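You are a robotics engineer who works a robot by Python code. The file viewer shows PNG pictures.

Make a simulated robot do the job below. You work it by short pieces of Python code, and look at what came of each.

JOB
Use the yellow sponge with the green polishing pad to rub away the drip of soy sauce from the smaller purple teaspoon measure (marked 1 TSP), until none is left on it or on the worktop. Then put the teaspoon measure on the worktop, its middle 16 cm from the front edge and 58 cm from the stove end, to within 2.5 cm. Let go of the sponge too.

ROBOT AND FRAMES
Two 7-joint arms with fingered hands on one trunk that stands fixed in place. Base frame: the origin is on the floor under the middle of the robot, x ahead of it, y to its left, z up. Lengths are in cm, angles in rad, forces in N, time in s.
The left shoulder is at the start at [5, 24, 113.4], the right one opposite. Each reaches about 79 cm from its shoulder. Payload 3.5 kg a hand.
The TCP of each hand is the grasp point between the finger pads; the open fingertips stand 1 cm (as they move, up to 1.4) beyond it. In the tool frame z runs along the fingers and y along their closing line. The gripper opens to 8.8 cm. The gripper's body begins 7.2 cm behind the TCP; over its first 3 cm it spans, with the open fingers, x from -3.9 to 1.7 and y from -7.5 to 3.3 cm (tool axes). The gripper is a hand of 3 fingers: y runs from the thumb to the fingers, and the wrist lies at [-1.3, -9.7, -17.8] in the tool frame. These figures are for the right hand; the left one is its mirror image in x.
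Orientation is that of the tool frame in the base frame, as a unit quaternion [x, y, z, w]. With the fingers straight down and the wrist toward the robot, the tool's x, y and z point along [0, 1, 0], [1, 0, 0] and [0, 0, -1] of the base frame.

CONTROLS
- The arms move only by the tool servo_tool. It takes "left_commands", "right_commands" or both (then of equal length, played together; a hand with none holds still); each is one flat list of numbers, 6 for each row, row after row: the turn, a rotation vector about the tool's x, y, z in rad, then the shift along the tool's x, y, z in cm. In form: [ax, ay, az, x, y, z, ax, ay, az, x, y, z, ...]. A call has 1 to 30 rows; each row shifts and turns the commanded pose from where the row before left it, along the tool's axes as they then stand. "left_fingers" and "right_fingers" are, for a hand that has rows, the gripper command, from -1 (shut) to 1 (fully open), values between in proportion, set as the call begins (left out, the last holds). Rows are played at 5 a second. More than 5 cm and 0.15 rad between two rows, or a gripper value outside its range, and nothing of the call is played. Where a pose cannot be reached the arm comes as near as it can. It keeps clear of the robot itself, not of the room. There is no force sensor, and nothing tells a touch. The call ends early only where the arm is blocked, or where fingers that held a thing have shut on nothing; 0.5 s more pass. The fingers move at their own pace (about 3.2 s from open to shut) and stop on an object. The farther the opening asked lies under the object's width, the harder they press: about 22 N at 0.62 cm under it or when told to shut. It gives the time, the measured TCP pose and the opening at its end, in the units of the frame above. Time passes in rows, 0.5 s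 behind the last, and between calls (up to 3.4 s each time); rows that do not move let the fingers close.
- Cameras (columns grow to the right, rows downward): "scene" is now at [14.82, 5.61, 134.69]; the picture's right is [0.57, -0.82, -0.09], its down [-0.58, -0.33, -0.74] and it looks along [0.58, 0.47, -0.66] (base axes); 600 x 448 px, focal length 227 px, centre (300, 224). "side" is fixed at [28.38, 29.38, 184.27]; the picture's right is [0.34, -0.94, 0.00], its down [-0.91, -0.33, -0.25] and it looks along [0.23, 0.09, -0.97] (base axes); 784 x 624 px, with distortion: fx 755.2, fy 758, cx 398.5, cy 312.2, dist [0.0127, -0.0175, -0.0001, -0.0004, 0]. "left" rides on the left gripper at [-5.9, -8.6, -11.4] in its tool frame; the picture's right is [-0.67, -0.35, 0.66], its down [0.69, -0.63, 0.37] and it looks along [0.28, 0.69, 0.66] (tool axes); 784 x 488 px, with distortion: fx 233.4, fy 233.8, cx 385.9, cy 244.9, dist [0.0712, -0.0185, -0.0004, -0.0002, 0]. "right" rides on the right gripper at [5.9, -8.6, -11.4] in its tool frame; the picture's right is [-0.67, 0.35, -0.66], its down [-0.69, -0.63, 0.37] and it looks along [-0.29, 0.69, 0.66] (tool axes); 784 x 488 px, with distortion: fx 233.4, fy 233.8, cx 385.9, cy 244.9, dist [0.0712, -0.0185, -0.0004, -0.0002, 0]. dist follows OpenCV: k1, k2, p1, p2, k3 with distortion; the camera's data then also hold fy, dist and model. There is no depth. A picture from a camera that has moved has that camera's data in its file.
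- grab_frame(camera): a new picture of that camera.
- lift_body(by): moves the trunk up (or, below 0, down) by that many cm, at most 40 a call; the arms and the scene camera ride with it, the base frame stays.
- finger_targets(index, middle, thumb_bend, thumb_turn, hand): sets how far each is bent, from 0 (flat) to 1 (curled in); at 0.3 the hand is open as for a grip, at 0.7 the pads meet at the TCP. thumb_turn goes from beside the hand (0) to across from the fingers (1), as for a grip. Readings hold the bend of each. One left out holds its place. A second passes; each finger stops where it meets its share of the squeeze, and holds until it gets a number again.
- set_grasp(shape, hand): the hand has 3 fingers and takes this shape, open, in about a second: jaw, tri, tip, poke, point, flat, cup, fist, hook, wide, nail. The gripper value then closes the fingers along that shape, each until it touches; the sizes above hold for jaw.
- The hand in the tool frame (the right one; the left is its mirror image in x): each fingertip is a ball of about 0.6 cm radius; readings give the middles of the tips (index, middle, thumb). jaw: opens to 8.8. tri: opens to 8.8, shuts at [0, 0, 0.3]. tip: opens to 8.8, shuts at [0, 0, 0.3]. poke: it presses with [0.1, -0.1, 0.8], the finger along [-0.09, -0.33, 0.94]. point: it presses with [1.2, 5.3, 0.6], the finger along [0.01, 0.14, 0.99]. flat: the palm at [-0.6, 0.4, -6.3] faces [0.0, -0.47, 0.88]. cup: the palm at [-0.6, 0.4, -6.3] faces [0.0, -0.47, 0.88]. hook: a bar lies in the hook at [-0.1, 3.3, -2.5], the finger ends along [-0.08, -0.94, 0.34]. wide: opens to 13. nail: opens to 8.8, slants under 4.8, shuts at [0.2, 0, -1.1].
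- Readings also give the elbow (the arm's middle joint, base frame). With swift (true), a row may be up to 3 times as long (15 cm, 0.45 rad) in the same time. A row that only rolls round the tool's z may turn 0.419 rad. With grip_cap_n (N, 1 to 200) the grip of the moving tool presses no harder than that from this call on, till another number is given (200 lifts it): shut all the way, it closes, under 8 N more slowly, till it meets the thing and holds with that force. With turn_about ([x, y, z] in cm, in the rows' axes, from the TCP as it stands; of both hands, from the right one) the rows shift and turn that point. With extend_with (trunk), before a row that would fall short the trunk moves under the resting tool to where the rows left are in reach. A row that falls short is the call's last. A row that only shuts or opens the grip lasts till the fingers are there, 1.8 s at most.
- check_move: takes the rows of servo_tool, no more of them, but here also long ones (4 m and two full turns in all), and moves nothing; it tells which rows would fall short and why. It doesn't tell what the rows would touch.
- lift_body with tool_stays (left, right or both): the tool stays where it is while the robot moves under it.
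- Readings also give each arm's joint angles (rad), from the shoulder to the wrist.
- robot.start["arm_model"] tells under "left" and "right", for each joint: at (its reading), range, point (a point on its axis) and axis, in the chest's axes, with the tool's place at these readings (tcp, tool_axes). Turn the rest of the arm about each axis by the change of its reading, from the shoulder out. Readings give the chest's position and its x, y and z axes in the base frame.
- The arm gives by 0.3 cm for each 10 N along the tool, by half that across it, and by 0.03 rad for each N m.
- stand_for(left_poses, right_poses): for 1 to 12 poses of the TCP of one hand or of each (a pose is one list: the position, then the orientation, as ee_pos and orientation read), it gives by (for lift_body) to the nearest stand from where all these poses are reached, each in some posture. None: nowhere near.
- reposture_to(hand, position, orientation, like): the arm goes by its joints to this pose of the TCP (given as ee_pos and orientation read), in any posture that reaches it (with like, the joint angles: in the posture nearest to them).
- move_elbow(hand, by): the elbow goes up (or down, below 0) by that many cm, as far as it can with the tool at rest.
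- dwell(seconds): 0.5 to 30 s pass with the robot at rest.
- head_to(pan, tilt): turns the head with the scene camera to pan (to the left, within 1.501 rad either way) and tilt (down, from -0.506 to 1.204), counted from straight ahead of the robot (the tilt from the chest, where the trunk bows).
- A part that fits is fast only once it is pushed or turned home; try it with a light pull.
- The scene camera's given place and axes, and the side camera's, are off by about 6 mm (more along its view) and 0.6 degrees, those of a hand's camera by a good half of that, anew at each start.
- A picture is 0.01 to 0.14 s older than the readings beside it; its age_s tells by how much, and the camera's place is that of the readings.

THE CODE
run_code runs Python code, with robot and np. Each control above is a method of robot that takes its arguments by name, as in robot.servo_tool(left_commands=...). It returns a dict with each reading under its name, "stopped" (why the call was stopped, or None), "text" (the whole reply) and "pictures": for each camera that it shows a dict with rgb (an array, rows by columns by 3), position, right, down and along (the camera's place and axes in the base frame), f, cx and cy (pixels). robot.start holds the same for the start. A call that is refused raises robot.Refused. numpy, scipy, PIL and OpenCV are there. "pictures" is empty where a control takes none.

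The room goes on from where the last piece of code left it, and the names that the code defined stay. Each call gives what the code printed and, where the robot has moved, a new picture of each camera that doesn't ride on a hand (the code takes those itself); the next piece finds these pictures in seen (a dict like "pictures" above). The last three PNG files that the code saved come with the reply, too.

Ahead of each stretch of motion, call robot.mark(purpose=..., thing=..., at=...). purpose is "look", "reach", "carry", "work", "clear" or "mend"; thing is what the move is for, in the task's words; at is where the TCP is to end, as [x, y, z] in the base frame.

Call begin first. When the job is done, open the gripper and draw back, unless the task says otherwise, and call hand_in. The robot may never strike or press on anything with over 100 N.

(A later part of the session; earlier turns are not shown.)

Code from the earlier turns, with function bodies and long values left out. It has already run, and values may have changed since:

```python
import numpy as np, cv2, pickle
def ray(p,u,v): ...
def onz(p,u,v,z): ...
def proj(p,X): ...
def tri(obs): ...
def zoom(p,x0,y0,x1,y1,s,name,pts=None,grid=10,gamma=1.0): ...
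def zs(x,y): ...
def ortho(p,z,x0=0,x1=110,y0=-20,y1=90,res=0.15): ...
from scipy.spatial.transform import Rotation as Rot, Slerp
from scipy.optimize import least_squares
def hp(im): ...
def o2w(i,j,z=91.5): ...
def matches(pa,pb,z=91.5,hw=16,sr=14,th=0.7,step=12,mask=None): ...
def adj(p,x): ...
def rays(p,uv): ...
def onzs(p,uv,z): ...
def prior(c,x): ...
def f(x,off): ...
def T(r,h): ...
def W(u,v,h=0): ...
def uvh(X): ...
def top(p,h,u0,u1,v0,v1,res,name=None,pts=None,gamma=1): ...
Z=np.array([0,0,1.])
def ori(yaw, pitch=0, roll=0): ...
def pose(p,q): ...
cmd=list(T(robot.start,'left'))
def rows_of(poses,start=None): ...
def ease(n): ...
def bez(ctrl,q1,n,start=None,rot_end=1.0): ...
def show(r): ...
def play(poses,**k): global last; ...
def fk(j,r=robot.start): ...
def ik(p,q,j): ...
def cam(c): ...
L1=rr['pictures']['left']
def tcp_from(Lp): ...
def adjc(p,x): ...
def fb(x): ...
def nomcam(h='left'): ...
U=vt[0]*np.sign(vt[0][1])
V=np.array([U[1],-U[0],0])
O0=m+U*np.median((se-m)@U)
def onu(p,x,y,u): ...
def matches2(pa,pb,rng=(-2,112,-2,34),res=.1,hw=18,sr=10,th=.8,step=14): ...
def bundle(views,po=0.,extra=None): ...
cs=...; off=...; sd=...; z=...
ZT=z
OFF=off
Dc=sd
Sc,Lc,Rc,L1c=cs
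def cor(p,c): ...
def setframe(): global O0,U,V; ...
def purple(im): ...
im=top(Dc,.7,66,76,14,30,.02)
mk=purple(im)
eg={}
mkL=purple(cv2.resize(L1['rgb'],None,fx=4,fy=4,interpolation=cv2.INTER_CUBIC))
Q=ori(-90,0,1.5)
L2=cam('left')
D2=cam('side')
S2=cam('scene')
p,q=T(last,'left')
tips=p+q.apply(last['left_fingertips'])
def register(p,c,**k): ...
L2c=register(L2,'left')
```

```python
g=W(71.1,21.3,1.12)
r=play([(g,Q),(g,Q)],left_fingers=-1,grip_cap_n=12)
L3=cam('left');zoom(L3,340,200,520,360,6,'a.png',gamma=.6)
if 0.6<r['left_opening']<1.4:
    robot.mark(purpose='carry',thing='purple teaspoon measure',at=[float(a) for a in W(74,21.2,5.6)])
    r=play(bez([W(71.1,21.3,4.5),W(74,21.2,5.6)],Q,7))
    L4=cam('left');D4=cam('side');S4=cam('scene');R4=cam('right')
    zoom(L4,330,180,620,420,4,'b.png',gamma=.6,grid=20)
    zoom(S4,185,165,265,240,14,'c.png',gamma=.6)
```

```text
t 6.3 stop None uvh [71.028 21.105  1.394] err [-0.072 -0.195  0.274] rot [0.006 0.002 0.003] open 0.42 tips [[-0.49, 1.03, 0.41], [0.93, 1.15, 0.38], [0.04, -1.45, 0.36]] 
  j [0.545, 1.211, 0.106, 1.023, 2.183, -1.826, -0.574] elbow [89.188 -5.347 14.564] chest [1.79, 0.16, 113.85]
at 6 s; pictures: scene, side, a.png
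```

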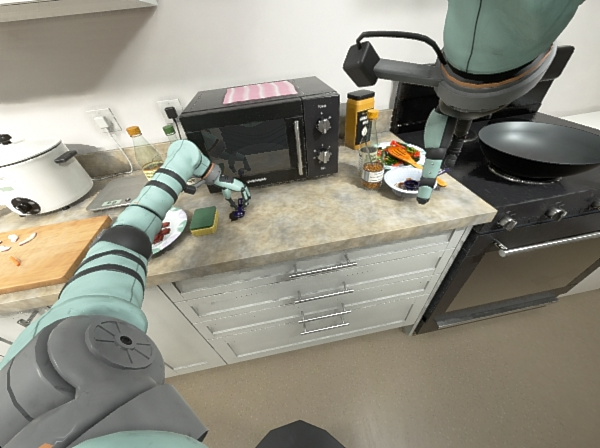

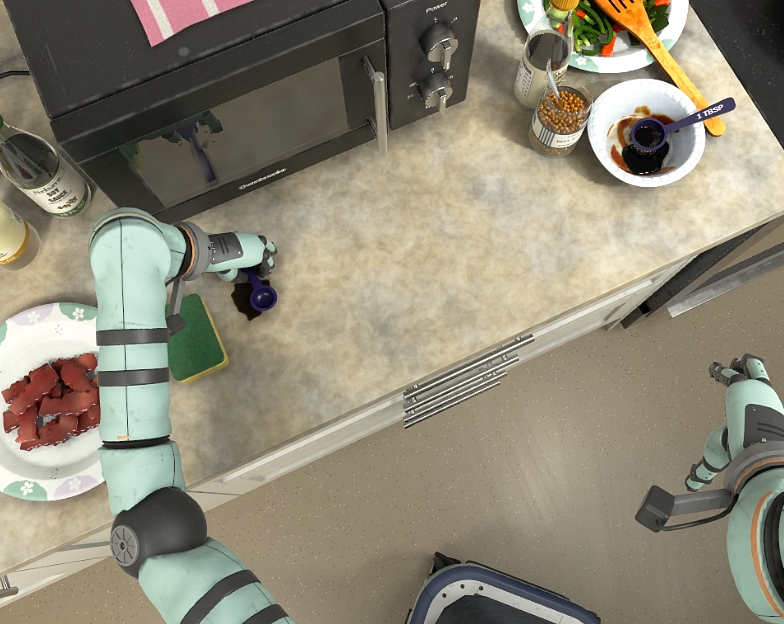

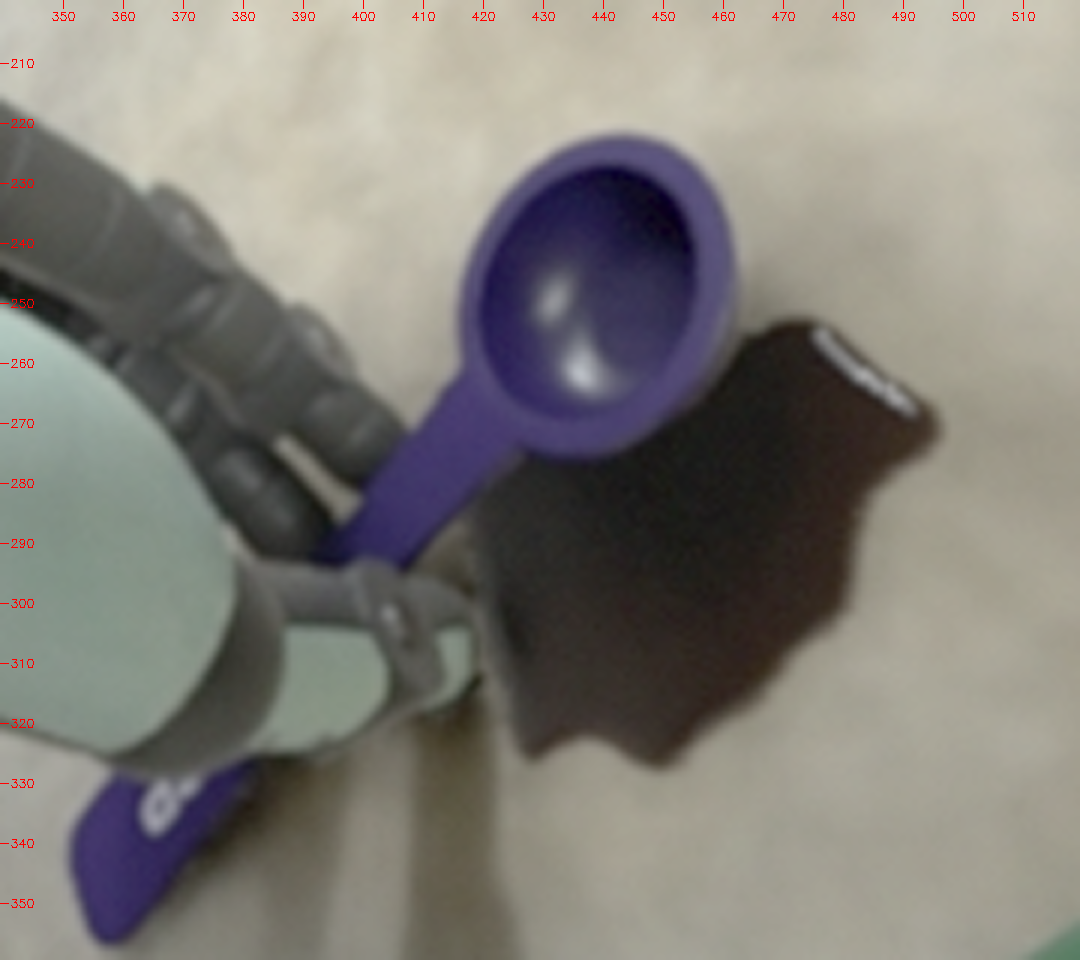

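```python
rg1=last;gp1=(cmd[0].copy(),cmd[1])
robot.mark(purpose='carry',thing='purple teaspoon measure',at=[float(a) for a in W(75,21.0,5.8)])
r=play(bez([W(71.1,21.3,5),W(75,21.0,5.8)],Q,8))
L4=cam('left');D4=cam('side');S4=cam('scene');R4=cam('right')
zoom(L4,330,180,620,420,4,'b.png',gamma=.6,grid=20)
zoom(S4,185,165,265,240,14,'c.png',gamma=.6)
zoom(D4,150,230,300,390,7,'a.png',gamma=.6)
```

```text
t 8.4 stop None uvh [74.973 20.777  5.954] err [-0.027 -0.223  0.154] rot [ 0.004 -0.001  0.003] open 0.02 tips [[-0.4, 0.18, 0.22], [0.95, 0.18, 0.32], [0.06, -0.15, 0.13]] 
  j [0.485, 1.326, 0.168, 1.028, 2.328, -1.927, -0.532] elbow [91.259 -5.879 17.574] chest [1.93, 0.31, 113.77]
at 8 s; pictures: scene, side, b.png, c.png, a.png
```

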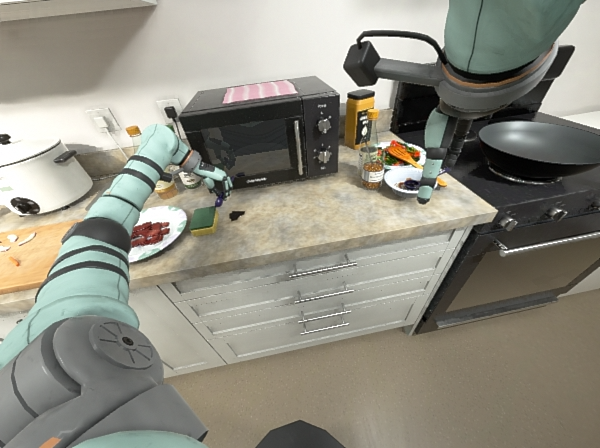

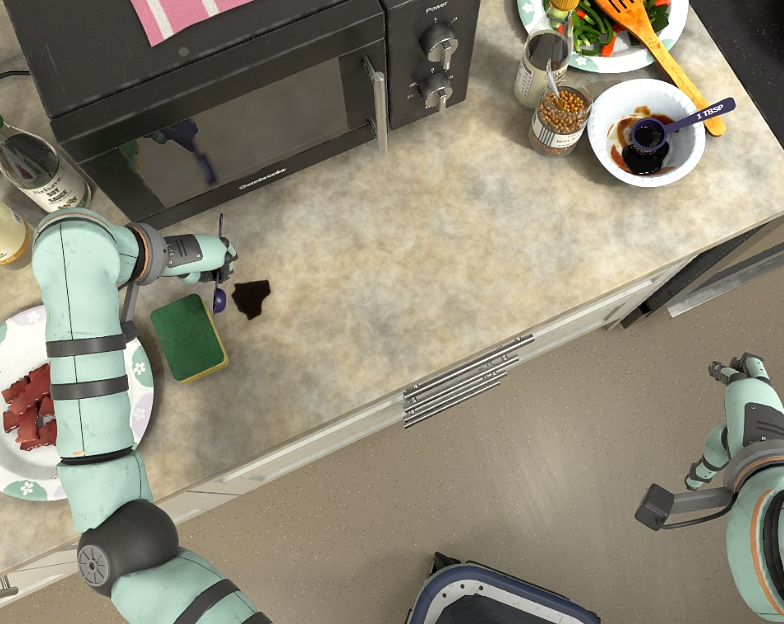

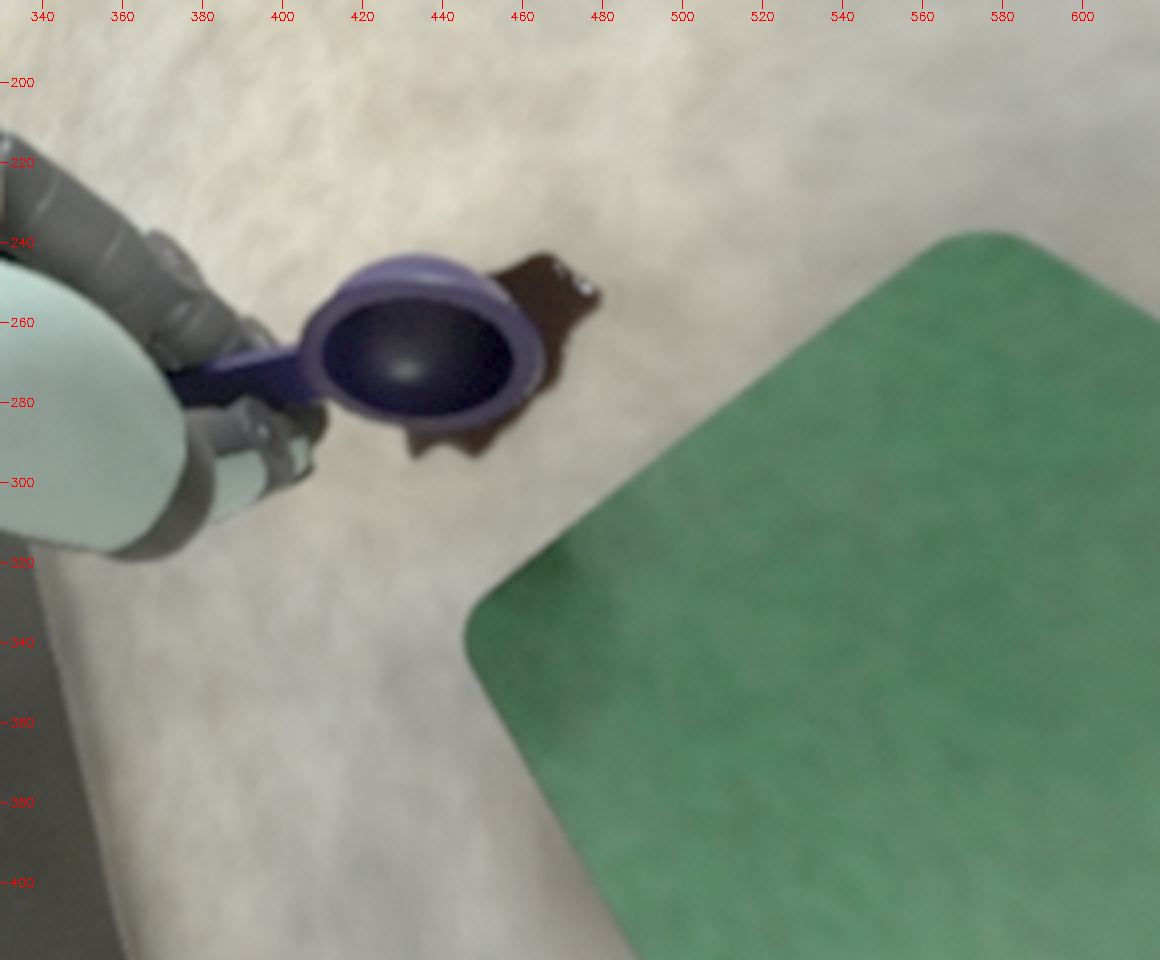

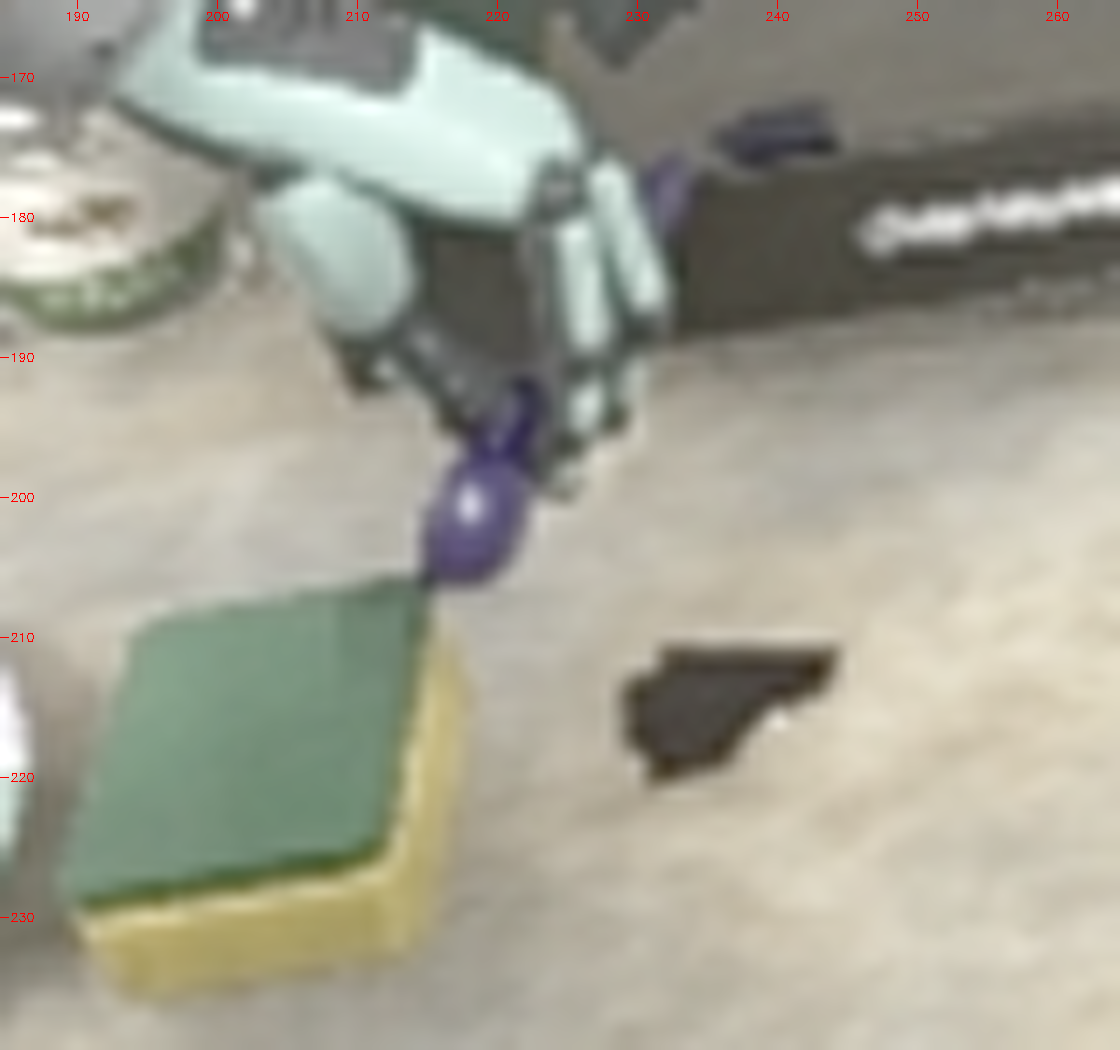

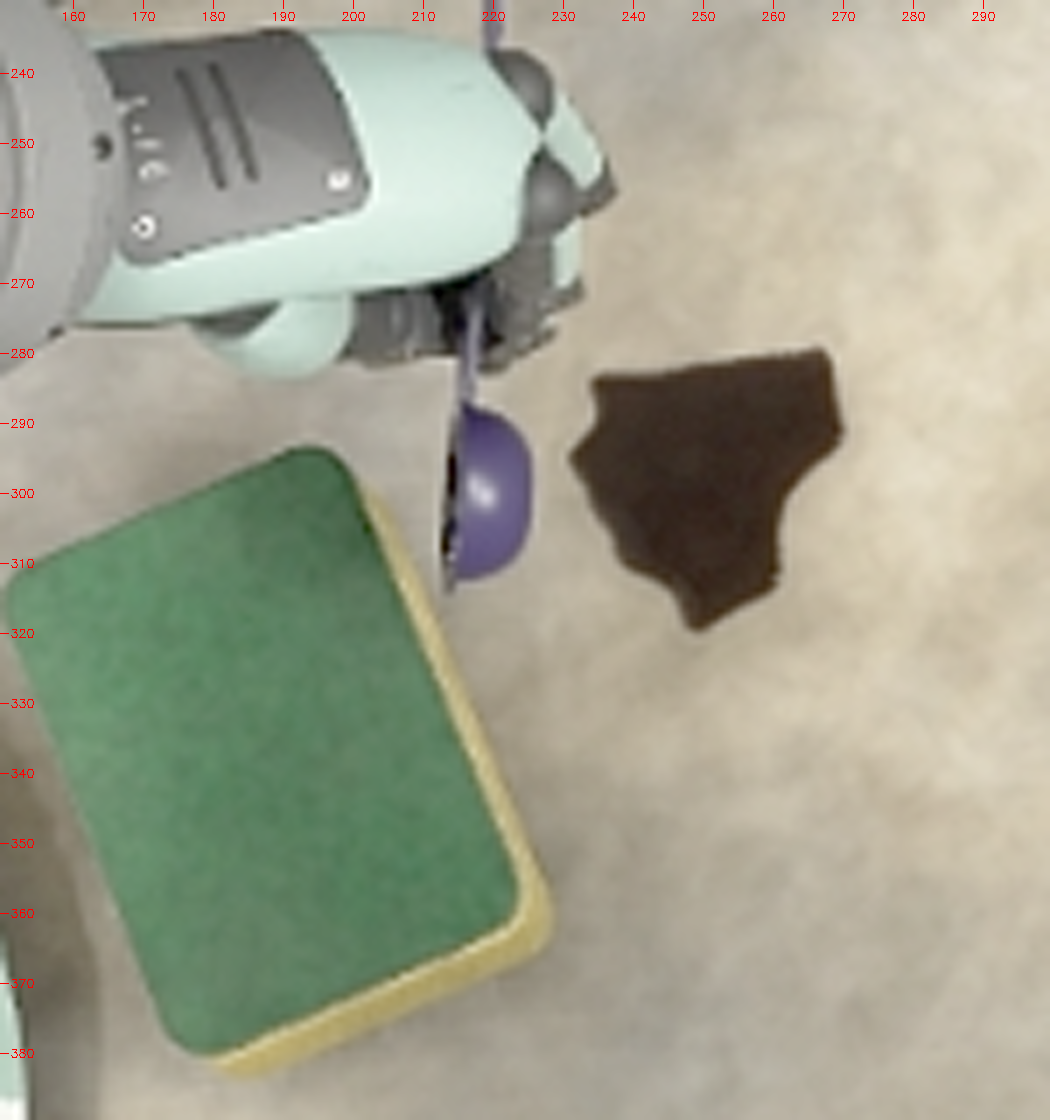

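```python
L4c=register(L4,'left');S4c=register(S4,'scene')
zoom(L4,360,230,480,310,10,'a.png',gamma=.5)
zoom(D4,190,205,260,325,10,'b.png',gamma=.6)
print(proj(cor(R4,'right'),W(76,17.5,6)))
```

```text
437 [ 0.058 -0.101  0.053  0.001 -0.001 -0.   ]
537 [ 0.014  0.049 -0.007  0.    -0.001 -0.001]
[[1634.186  838.546]]
at 8 s; pictures: a.png, b.png
```

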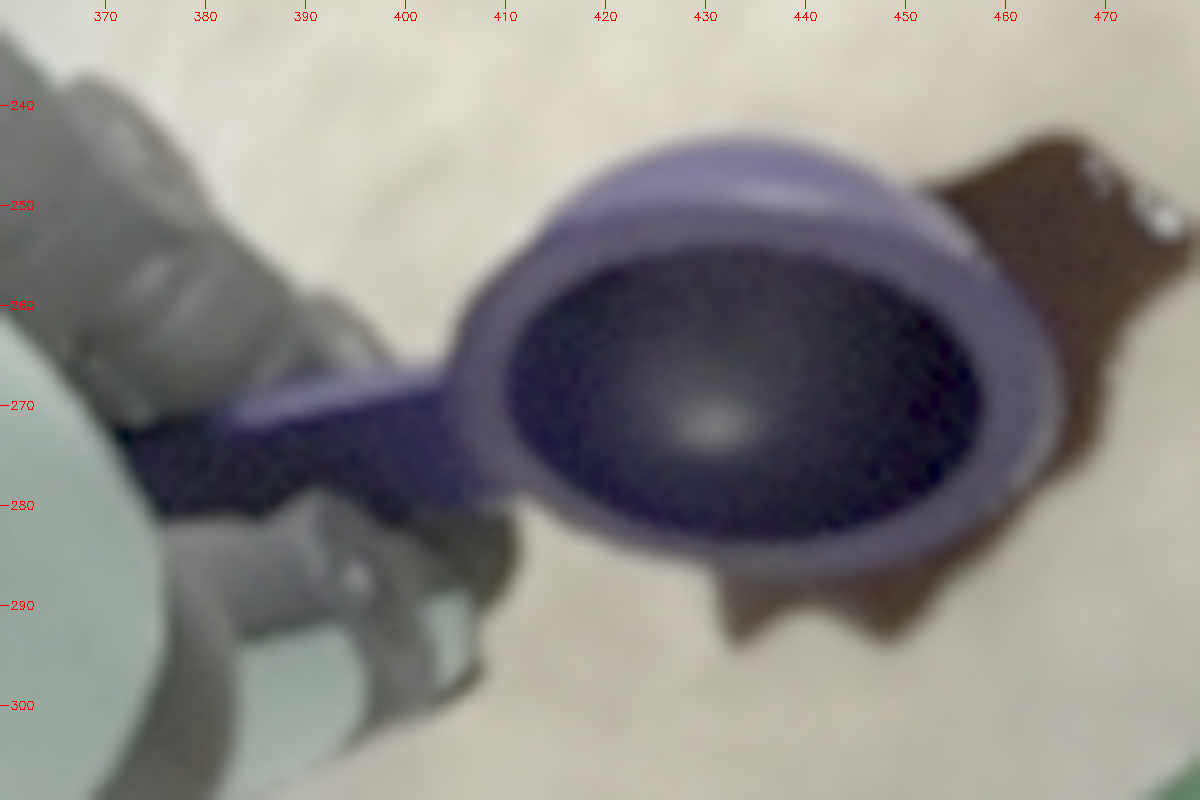

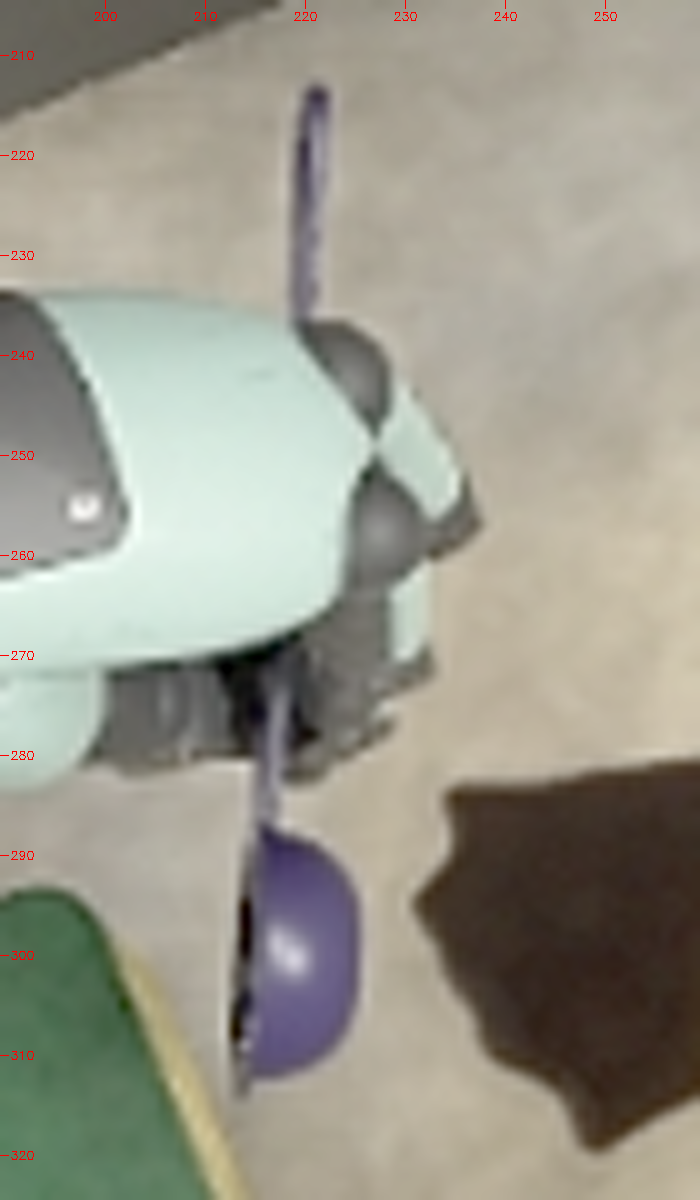

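```python
inner=np.array([(410,268.5),(413,261),(422,255.7),(433,253.8),(446,256.7),(455,263.5),(458,271),(454,278.3),(445,282.7),(436,283.7),(423,281),(413.5,275)])
def fitcirc(Lp,pts,rad,c0,n0,extra):
    def f(x):
        c=x[:3];n=x[3:]/np.linalg.norm(x[3:]);d=rays(Lp,pts);t=((c-Lp['position'])@n)/(d@n)
        X=Lp['position']+d*t[:,None]
        return np.concatenate([(np.linalg.norm(X-c,axis=1)-rad)*20,[np.linalg.norm(x[3:])-1],extra(c,n)])
    s=least_squares(f,np.concatenate([c0,n0]));print(s.fun);return s.x[:3],s.x[3:]
c,n=fitcirc(L4c,inner,1.33,W(76,17.5,6),U+.3*V+.2*Z,lambda c,n:proj(Dc,c)[0]-[213.7,300.3])
he,er=tri([(Dc,221,213.3),(S4c,232.5,177.5)])
print(uvh(c),n@U,n@V,n[2],uvh(he),er,np.linalg.norm(he-c),(he-c)@n)
ct=cmd[1].inv().apply(c-cmd[0]);nt=cmd[1].inv().apply(n);ht=cmd[1].inv().apply(he-cmd[0]);print(ct,nt,ht)
top(L4c,2.9,72,90,8,26,.025,'a.png');top(Dc,2.9,72,90,8,26,.025,'b.png')
```

```text
[ 0.524 -0.168 -0.412  0.39   0.168 -0.285  0.147  0.125  0.099  0.055
 -0.36   0.107  0.    -0.136  0.063]
[76.16  17.902  6.356] 0.8485692028659415 0.4102437331802798 0.33413505419480743 [71.322 26.755  8.444] [0.16, 0.16] 10.302729743327756 0.22436167454525957
[-3.083 -1.16  -0.636] [ 0.419 -0.849 -0.323] [ 5.822  3.678 -2.492]
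at 8 s; pictures: a.png, b.png
```

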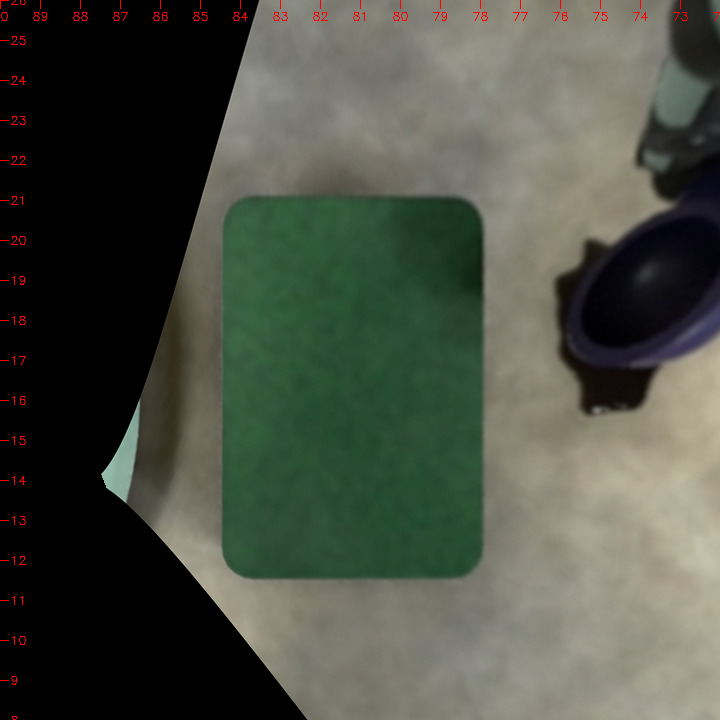

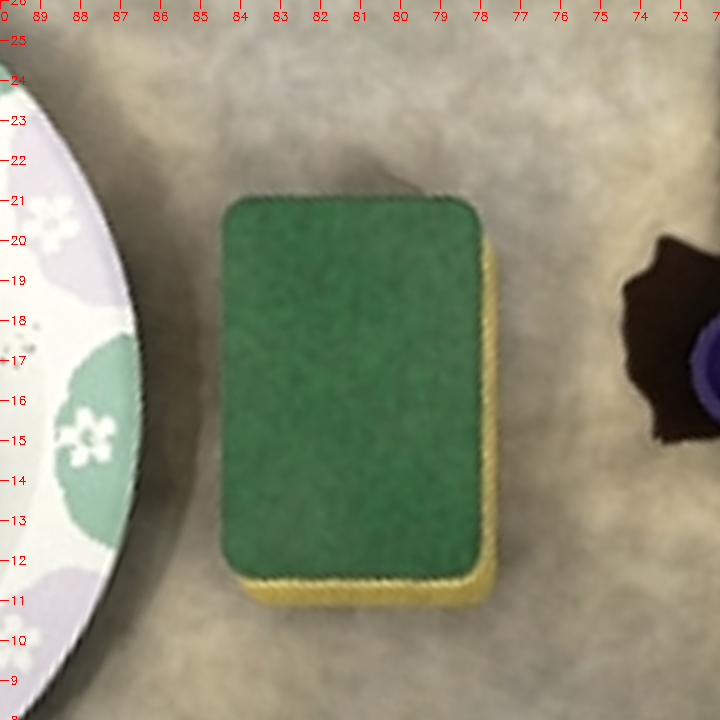

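```python
def unit(a): a=np.array(a,float);return a/np.linalg.norm(a)
def ori_w(w,head,ax):
    w=unit(w);a=unit(ax-w*(ax@w));h=np.radians(head);A=V*np.cos(h)+U*np.sin(h)
    return Rot.from_matrix(np.stack([Z,A,np.cross(Z,A)],1)@np.stack([w,a,np.cross(w,a)]))
def bowlpts(c,n):
    e1=unit(np.cross(n,[.3,.5,.8]));e2=np.cross(n,e1);o=[]
    for rr_,d in [(1.68,0),(1.68,.1),(1.45,.15),(1.4,.45),(1.25,.75),(1.0,1.03),(.75,1.18),(.5,1.25),(0,1.25)]:
        for t in np.arange(0,6.28,.2): o.append(c-n*d+rr_*(e1*np.cos(t)+e2*np.sin(t)))
    return np.array(o)
def low(q):
    b=q.apply(bowlpts(ct,nt));return b[b[:,2].argmin()]
Qw=ori_w([.5,-.66,-.56],-5,ht-ct);Qs=ori_w([.27,-.48,-.83],0,ht-ct)
print(np.degrees((cmd[1].inv()*Qw).magnitude()),low(Qw),low(Qs))
pw0=W(81.0,15.5,3.6)-low(Qw);pw1=W(80.6,19.8,2.85)-low(Qw);ps=W(53,10.5,.1)-low(Qs)
j=np.array(last['left_joint angles']);st=tuple(cmd)
for p,q in [(pw0,Qw),(pw1,Qw),(ps,Qs)]:
    for a,b in bez([p],q,6,st): j=ik(a,b,j)
    st=(p,q);a,b,pts=fk(j);print(uvh(p),j.round(2),'elb',uvh(pts[3]).round(0),'wrist',uvh(p+q.apply([1.3,-9.7,-17.8])),'cam',uvh(p+q.apply([-5.9,-8.6,-11.4])),'end',uvh(p+q.apply(ht)))
print(robot.check_move(left_commands=rows_of([(pw0,Qw),(pw1,Qw),(ps,Qs)]))['text'])
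```

```text
65.33594952932856 [-1.874 -2.82  -1.773] [-1.632 -2.893 -1.173]
[81.671 18.819  5.373] [ 0.5   1.49 -0.28  1.53  1.66 -2.09  0.44] elb [93. -6. 21.] wrist [71.791 13.809 22.4  ] cam [74.262  8.78  14.487] end [79.803 25.646  7.253]
[81.271 23.119  4.623] [ 0.67  1.36 -0.33  1.28  1.5  -2.05  0.26] elb [89. -4. 19.] wrist [71.391 18.109 21.65 ] cam [73.862 13.08  13.737] end [79.403 29.946  6.503]
[53.894 13.699  1.273] [ 1.01  0.96 -0.49  1.36  1.63 -2.17  0.81] elb [76. -3. 15.] wrist [51.316 10.291 21.131] cam [50.607  4.596 13.317] end [52.839 20.697  3.155]
every row is in reach
left fingertips at the last pose, as now bent (base frame): [[55.6, 39.2, 91.6], [55.9, 40.5, 91.9], [55.5, 39.7, 92.0]]
at 8 s; pictures: scene, side
```

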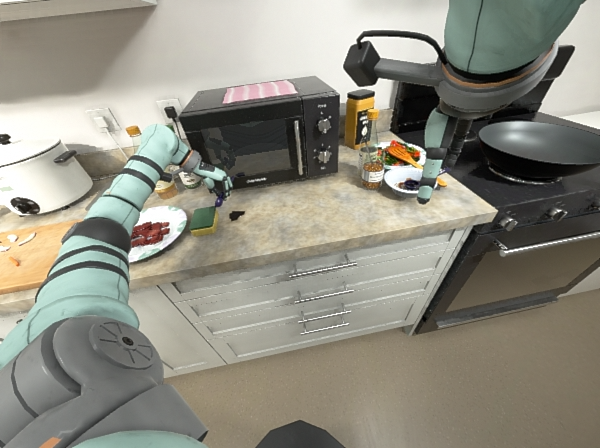

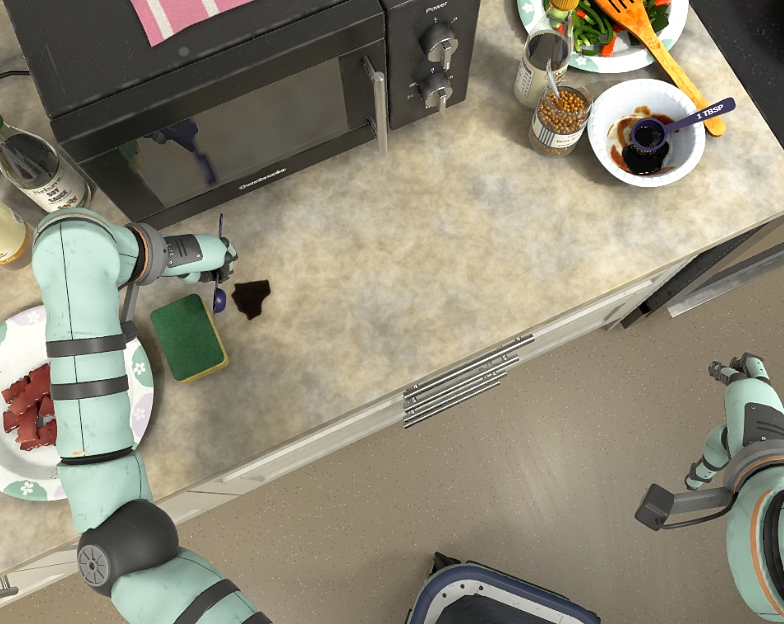

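```python
fl=lambda a:[float(x) for x in a]
pw0=W(81.0,13.8,3.6)-low(Qw)
robot.mark(purpose='carry',thing='purple teaspoon measure',at=fl(pw0))
r=play(bez([W(79,18,7),pw0],Qw,13))
L5=cam('left');D5=cam('side');S5=cam('scene')
L5c=register(L5,'left')
zoom(L5,360,230,480,310,10,'a.png',inner,gamma=.5)
zoom(D5,140,240,260,390,7,'b.png',proj(Dc,cmd[0]+cmd[1].apply([ct,ht])),gamma=.6)
zoom(S5,175,170,255,240,14,'c.png',proj(cor(S5,'scene'),cmd[0]+cmd[1].apply([ct,ht])),gamma=.6)
```

```text
t 11.5 stop None uvh [81.674 16.926  5.424] err [ 0.003 -0.193  0.05 ] rot [-0.004 -0.003 -0.002] open 0.02 tips [[-0.4, 0.18, 0.22], [0.95, 0.18, 0.32], [0.06, -0.15, 0.13]] 
  j [0.435, 1.595, -0.29, 1.642, 1.721, -2.028, 0.51] elbow [93.648 -7.097 23.584] chest [1.89, 0.29, 113.82]
code7:18: RuntimeWarning: overflow encountered in cast
  u=(x*p['f']+p['cx']).astype(np.float32);v=(y*p.get('fy',p['f'])+p['cy']).astype(np.float32);u[bad]=-10
35 [-0.032 -0.363 -0.015  0.001 -0.001  0.   ]
at 11 s; pictures: scene, side, a.png, b.png, c.png
```

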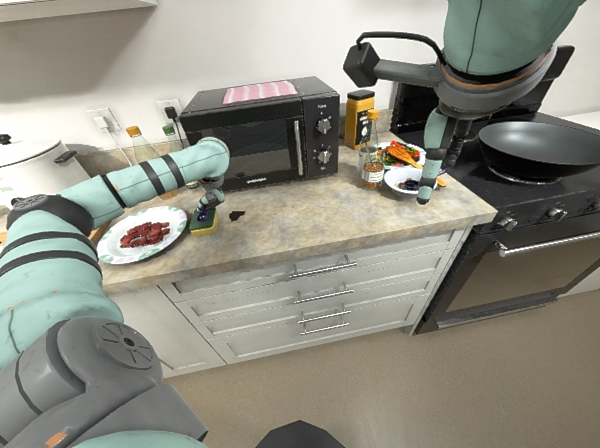

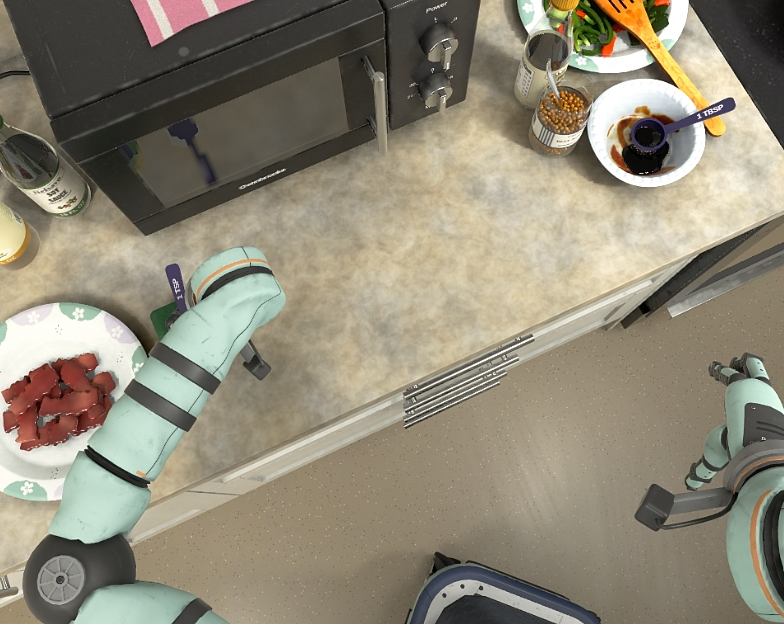

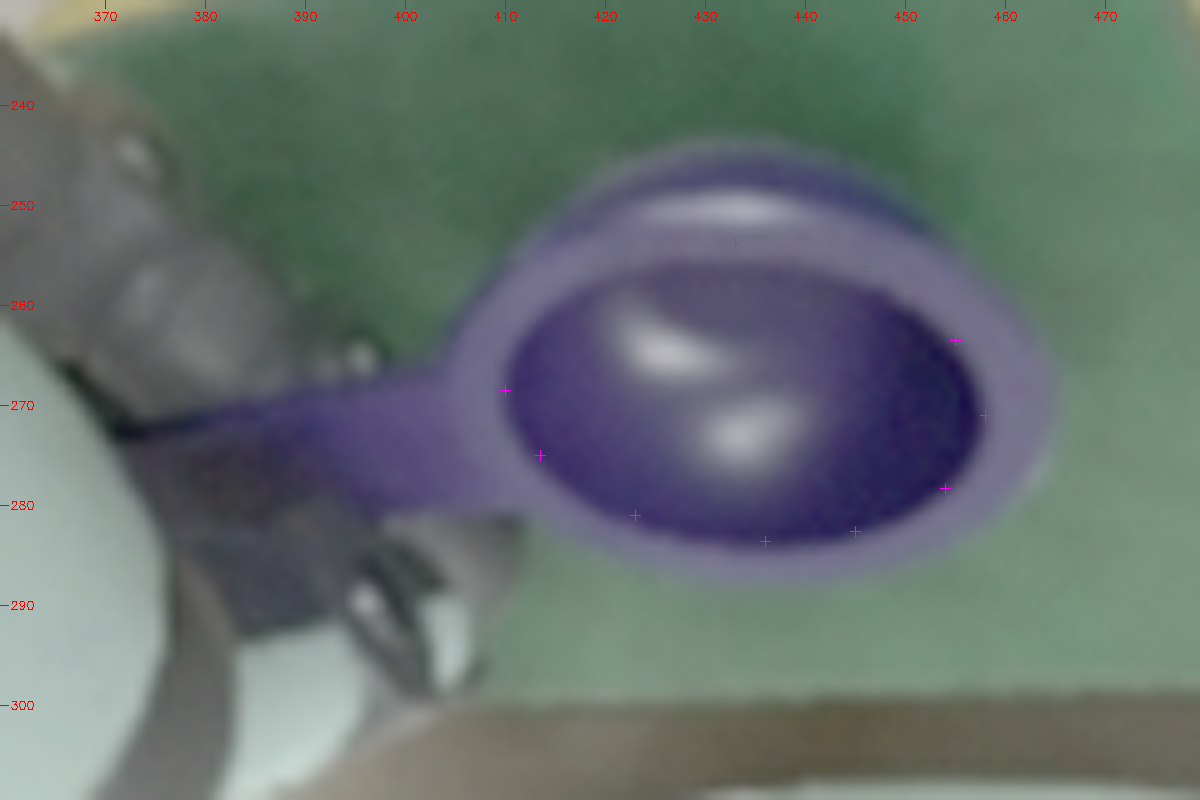

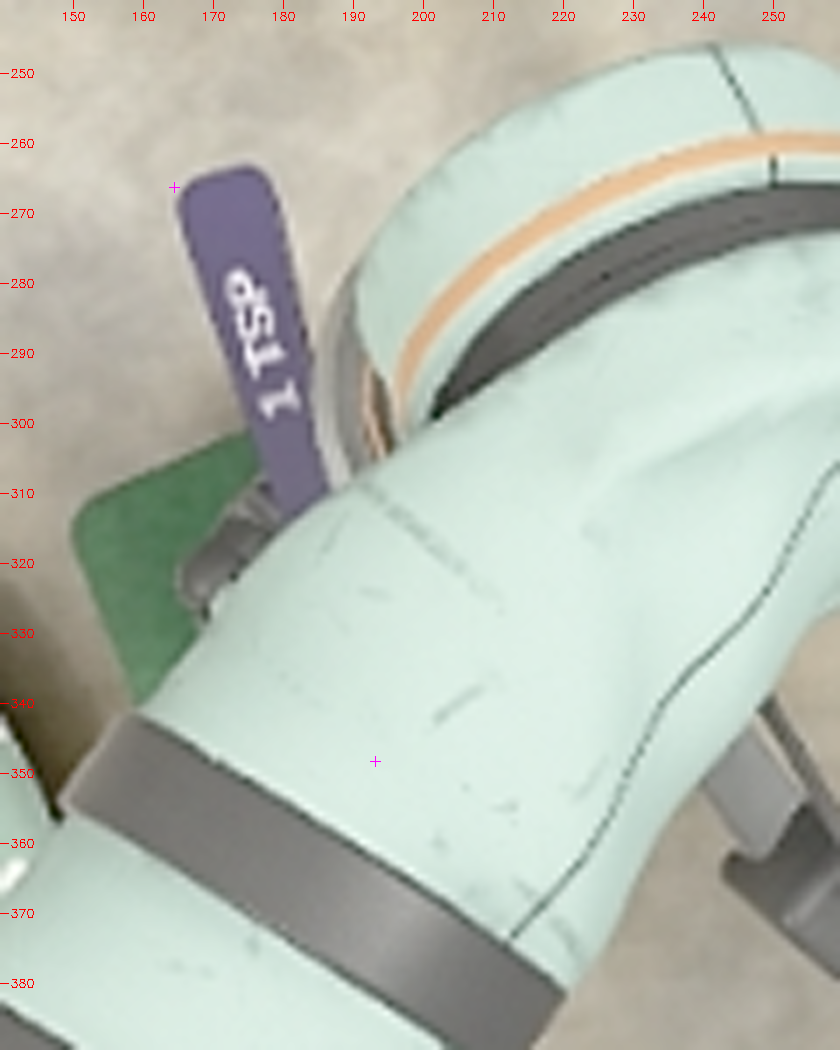

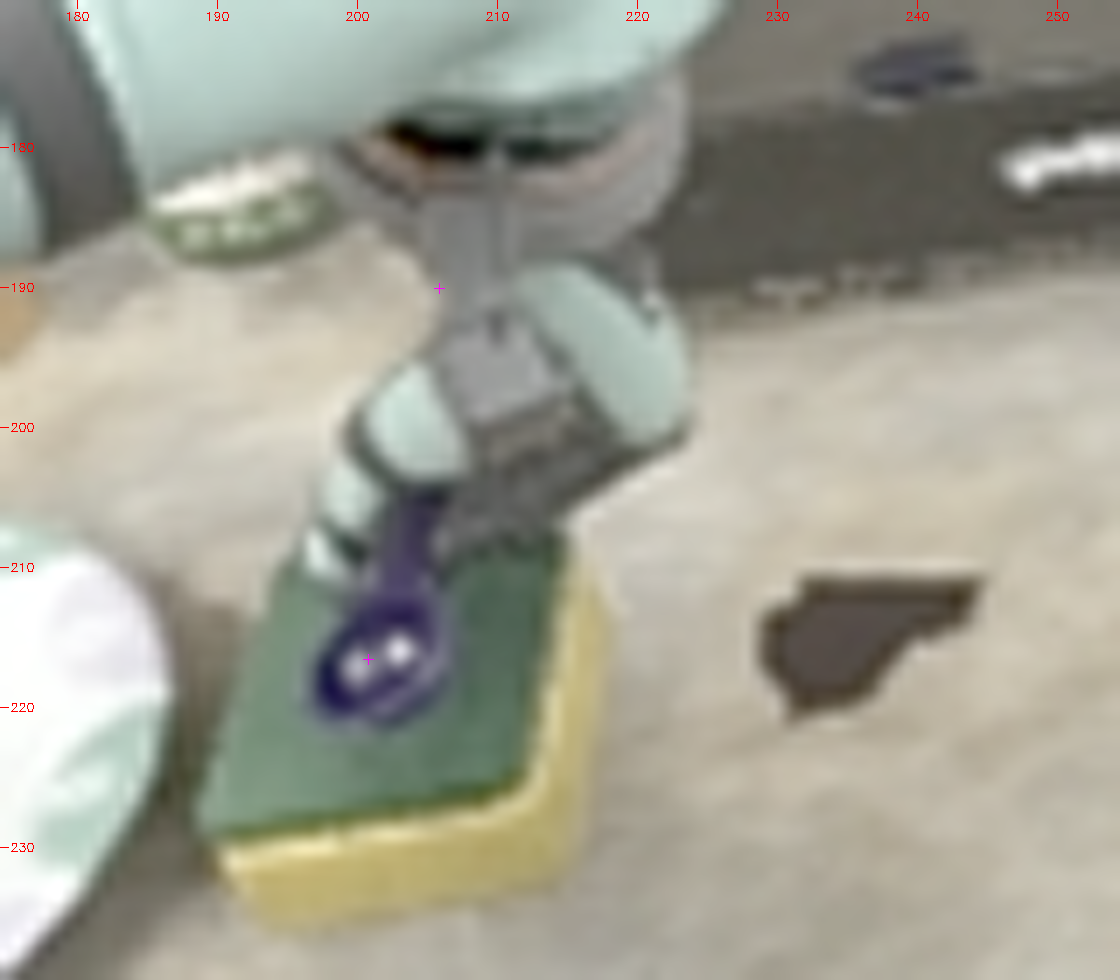

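```python
lo=low(Qw)
path=[(W(81,v,h)-lo,Qw) for v,h in [(13.8,3.2),(13.9,2.9),(14.4,2.8),(15.2,2.8),(16.1,2.8),(17,2.8),(17.6,2.8)]]
robot.mark(purpose='work',thing='purple teaspoon measure on the sponge',at=fl(path[-1][0]))
r=play(path)
L6=cam('left');S6=cam('scene')
zoom(L6,300,150,560,350,5,'a.png',inner,gamma=.6,grid=20)
zoom(S6,175,170,255,240,14,'c.png',proj(cor(S6,'scene'),cmd[0]+cmd[1].apply([ct,ht])),gamma=.6)
```

```text
t 13.3 stop None uvh [81.577 20.843  4.654] err [-0.093 -0.076  0.08 ] rot [0.003 0.003 0.003] open 0.02 tips [[-0.4, 0.18, 0.35], [0.95, 0.18, 0.32], [0.21, -0.14, 0.01]] 
  j [0.578, 1.466, -0.339, 1.442, 1.606, -2.046, 0.374] elbow [91.387 -5.412 20.754] chest [1.92, 0.29, 113.81]
at 13 s; pictures: scene, side, a.png, c.png
```

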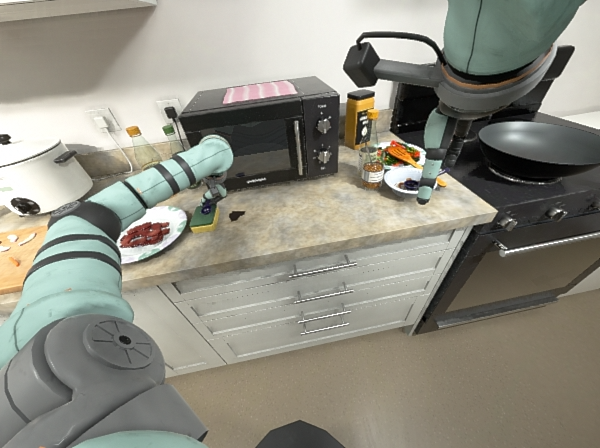

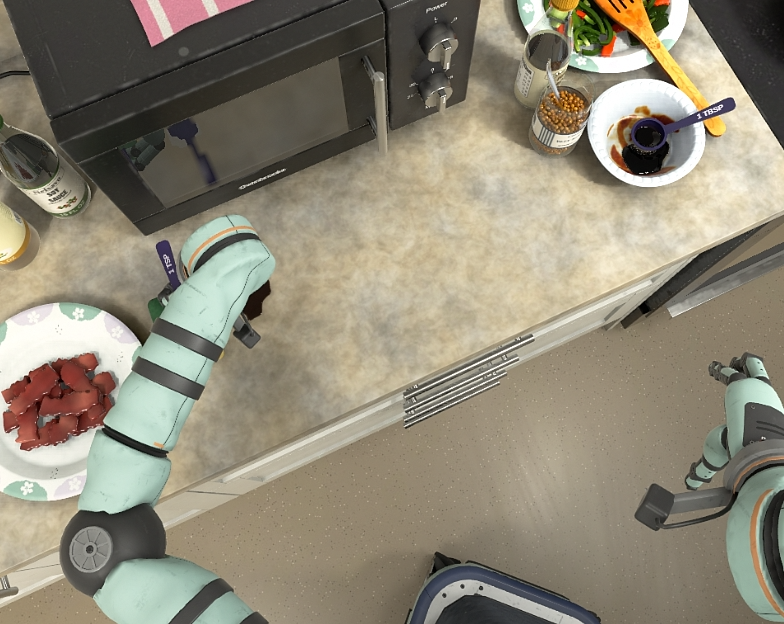

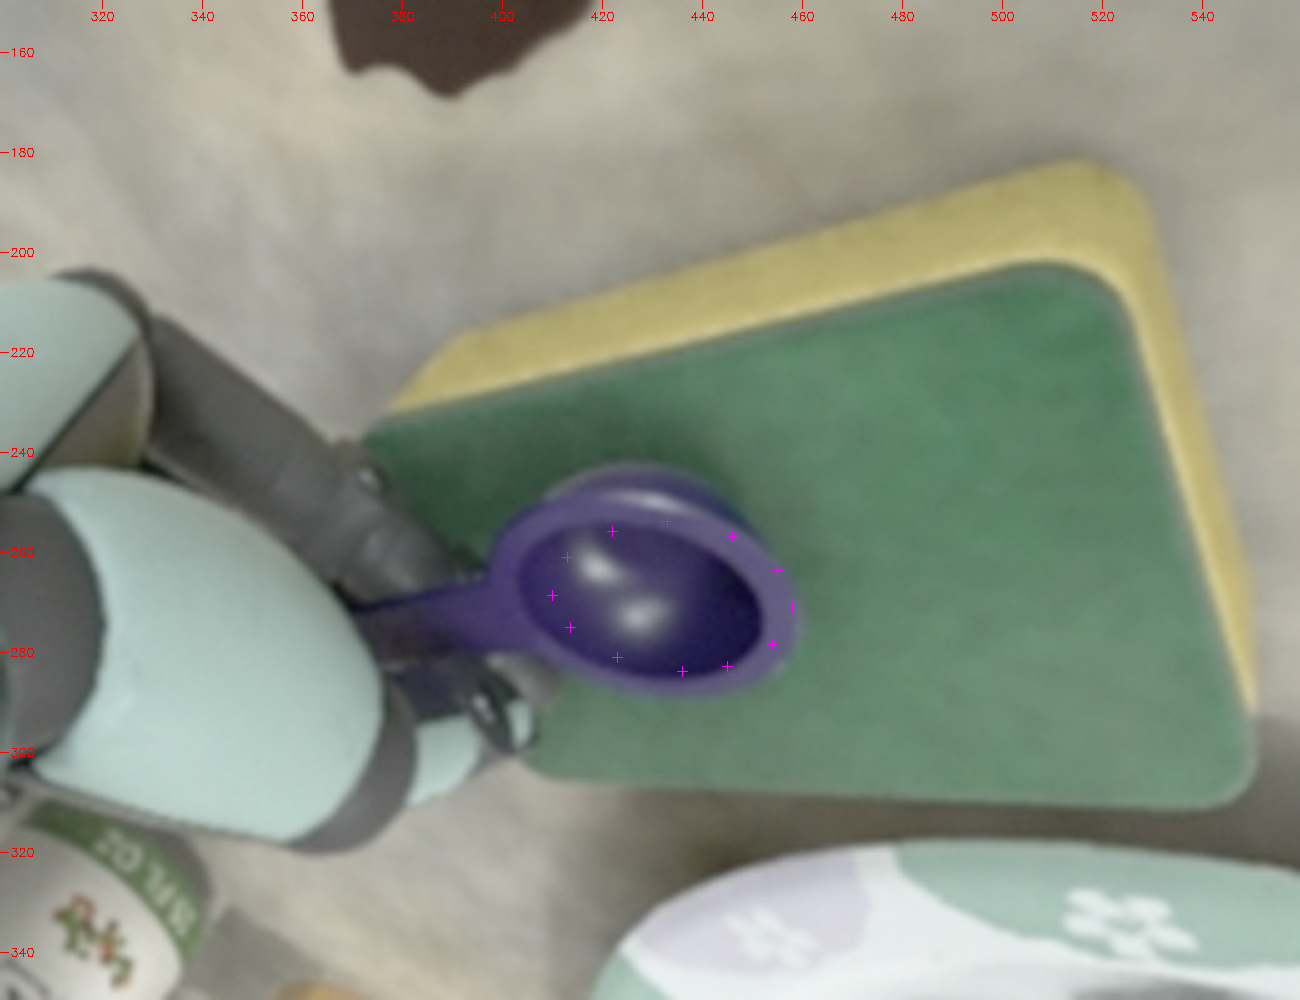

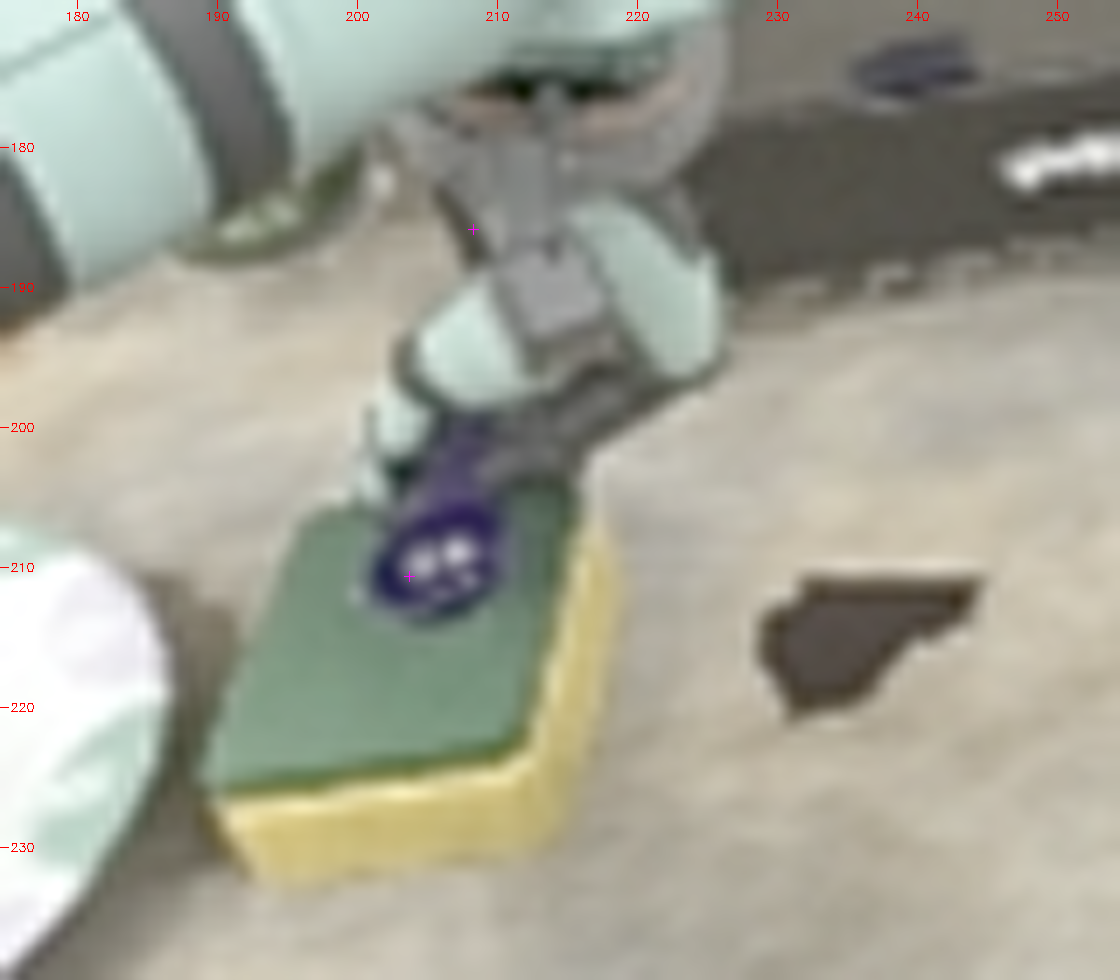

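```python
Qs=ori_w([.32,-.46,-.83],0,ht-ct)
ps=W(52.5,10.5,1.0)-low(Qs)
robot.mark(purpose='carry',thing='purple teaspoon measure',at=fl(ps-Z*.9))
r=play(bez([cmd[0]+Z*5,ps+Z*8+U*4,ps],Qs,17))
L7=cam('left');D7=cam('side');S7=cam('scene')
L7c=register(L7,'left');S7c=register(S7,'scene')
zoom(L7,360,230,480,310,10,'a.png',inner,gamma=.5)
zoom(D7,340,190,480,350,7,'b.png',proj(Dc,cmd[0]+cmd[1].apply([ct,ht])),gamma=.6)
zoom(S7,250,170,330,240,14,'c.png',proj(S7c,cmd[0]+cmd[1].apply([ct,ht])),gamma=.6)
```

```text
t 17.0 stop None uvh [53.38  13.517  2.544] err [-0.007 -0.114  0.195] rot [0.002 0.004 0.007] open 0.02 tips [[-0.64, 0.22, 0.32], [0.93, 0.1, 0.43], [0.12, -0.1, 0.26]] 
  j [1.04, 0.998, -0.555, 1.428, 1.649, -2.185, 0.883] elbow [76.285 -2.488 15.894] chest [1.97, 0.19, 113.83]
212 [ 0.146 -0.301 -0.006  0.002 -0.001  0.002]
365 [ 0.044  0.049 -0.014  0.    -0.001 -0.001]
at 17 s; pictures: scene, side, a.png, b.png, c.png
```

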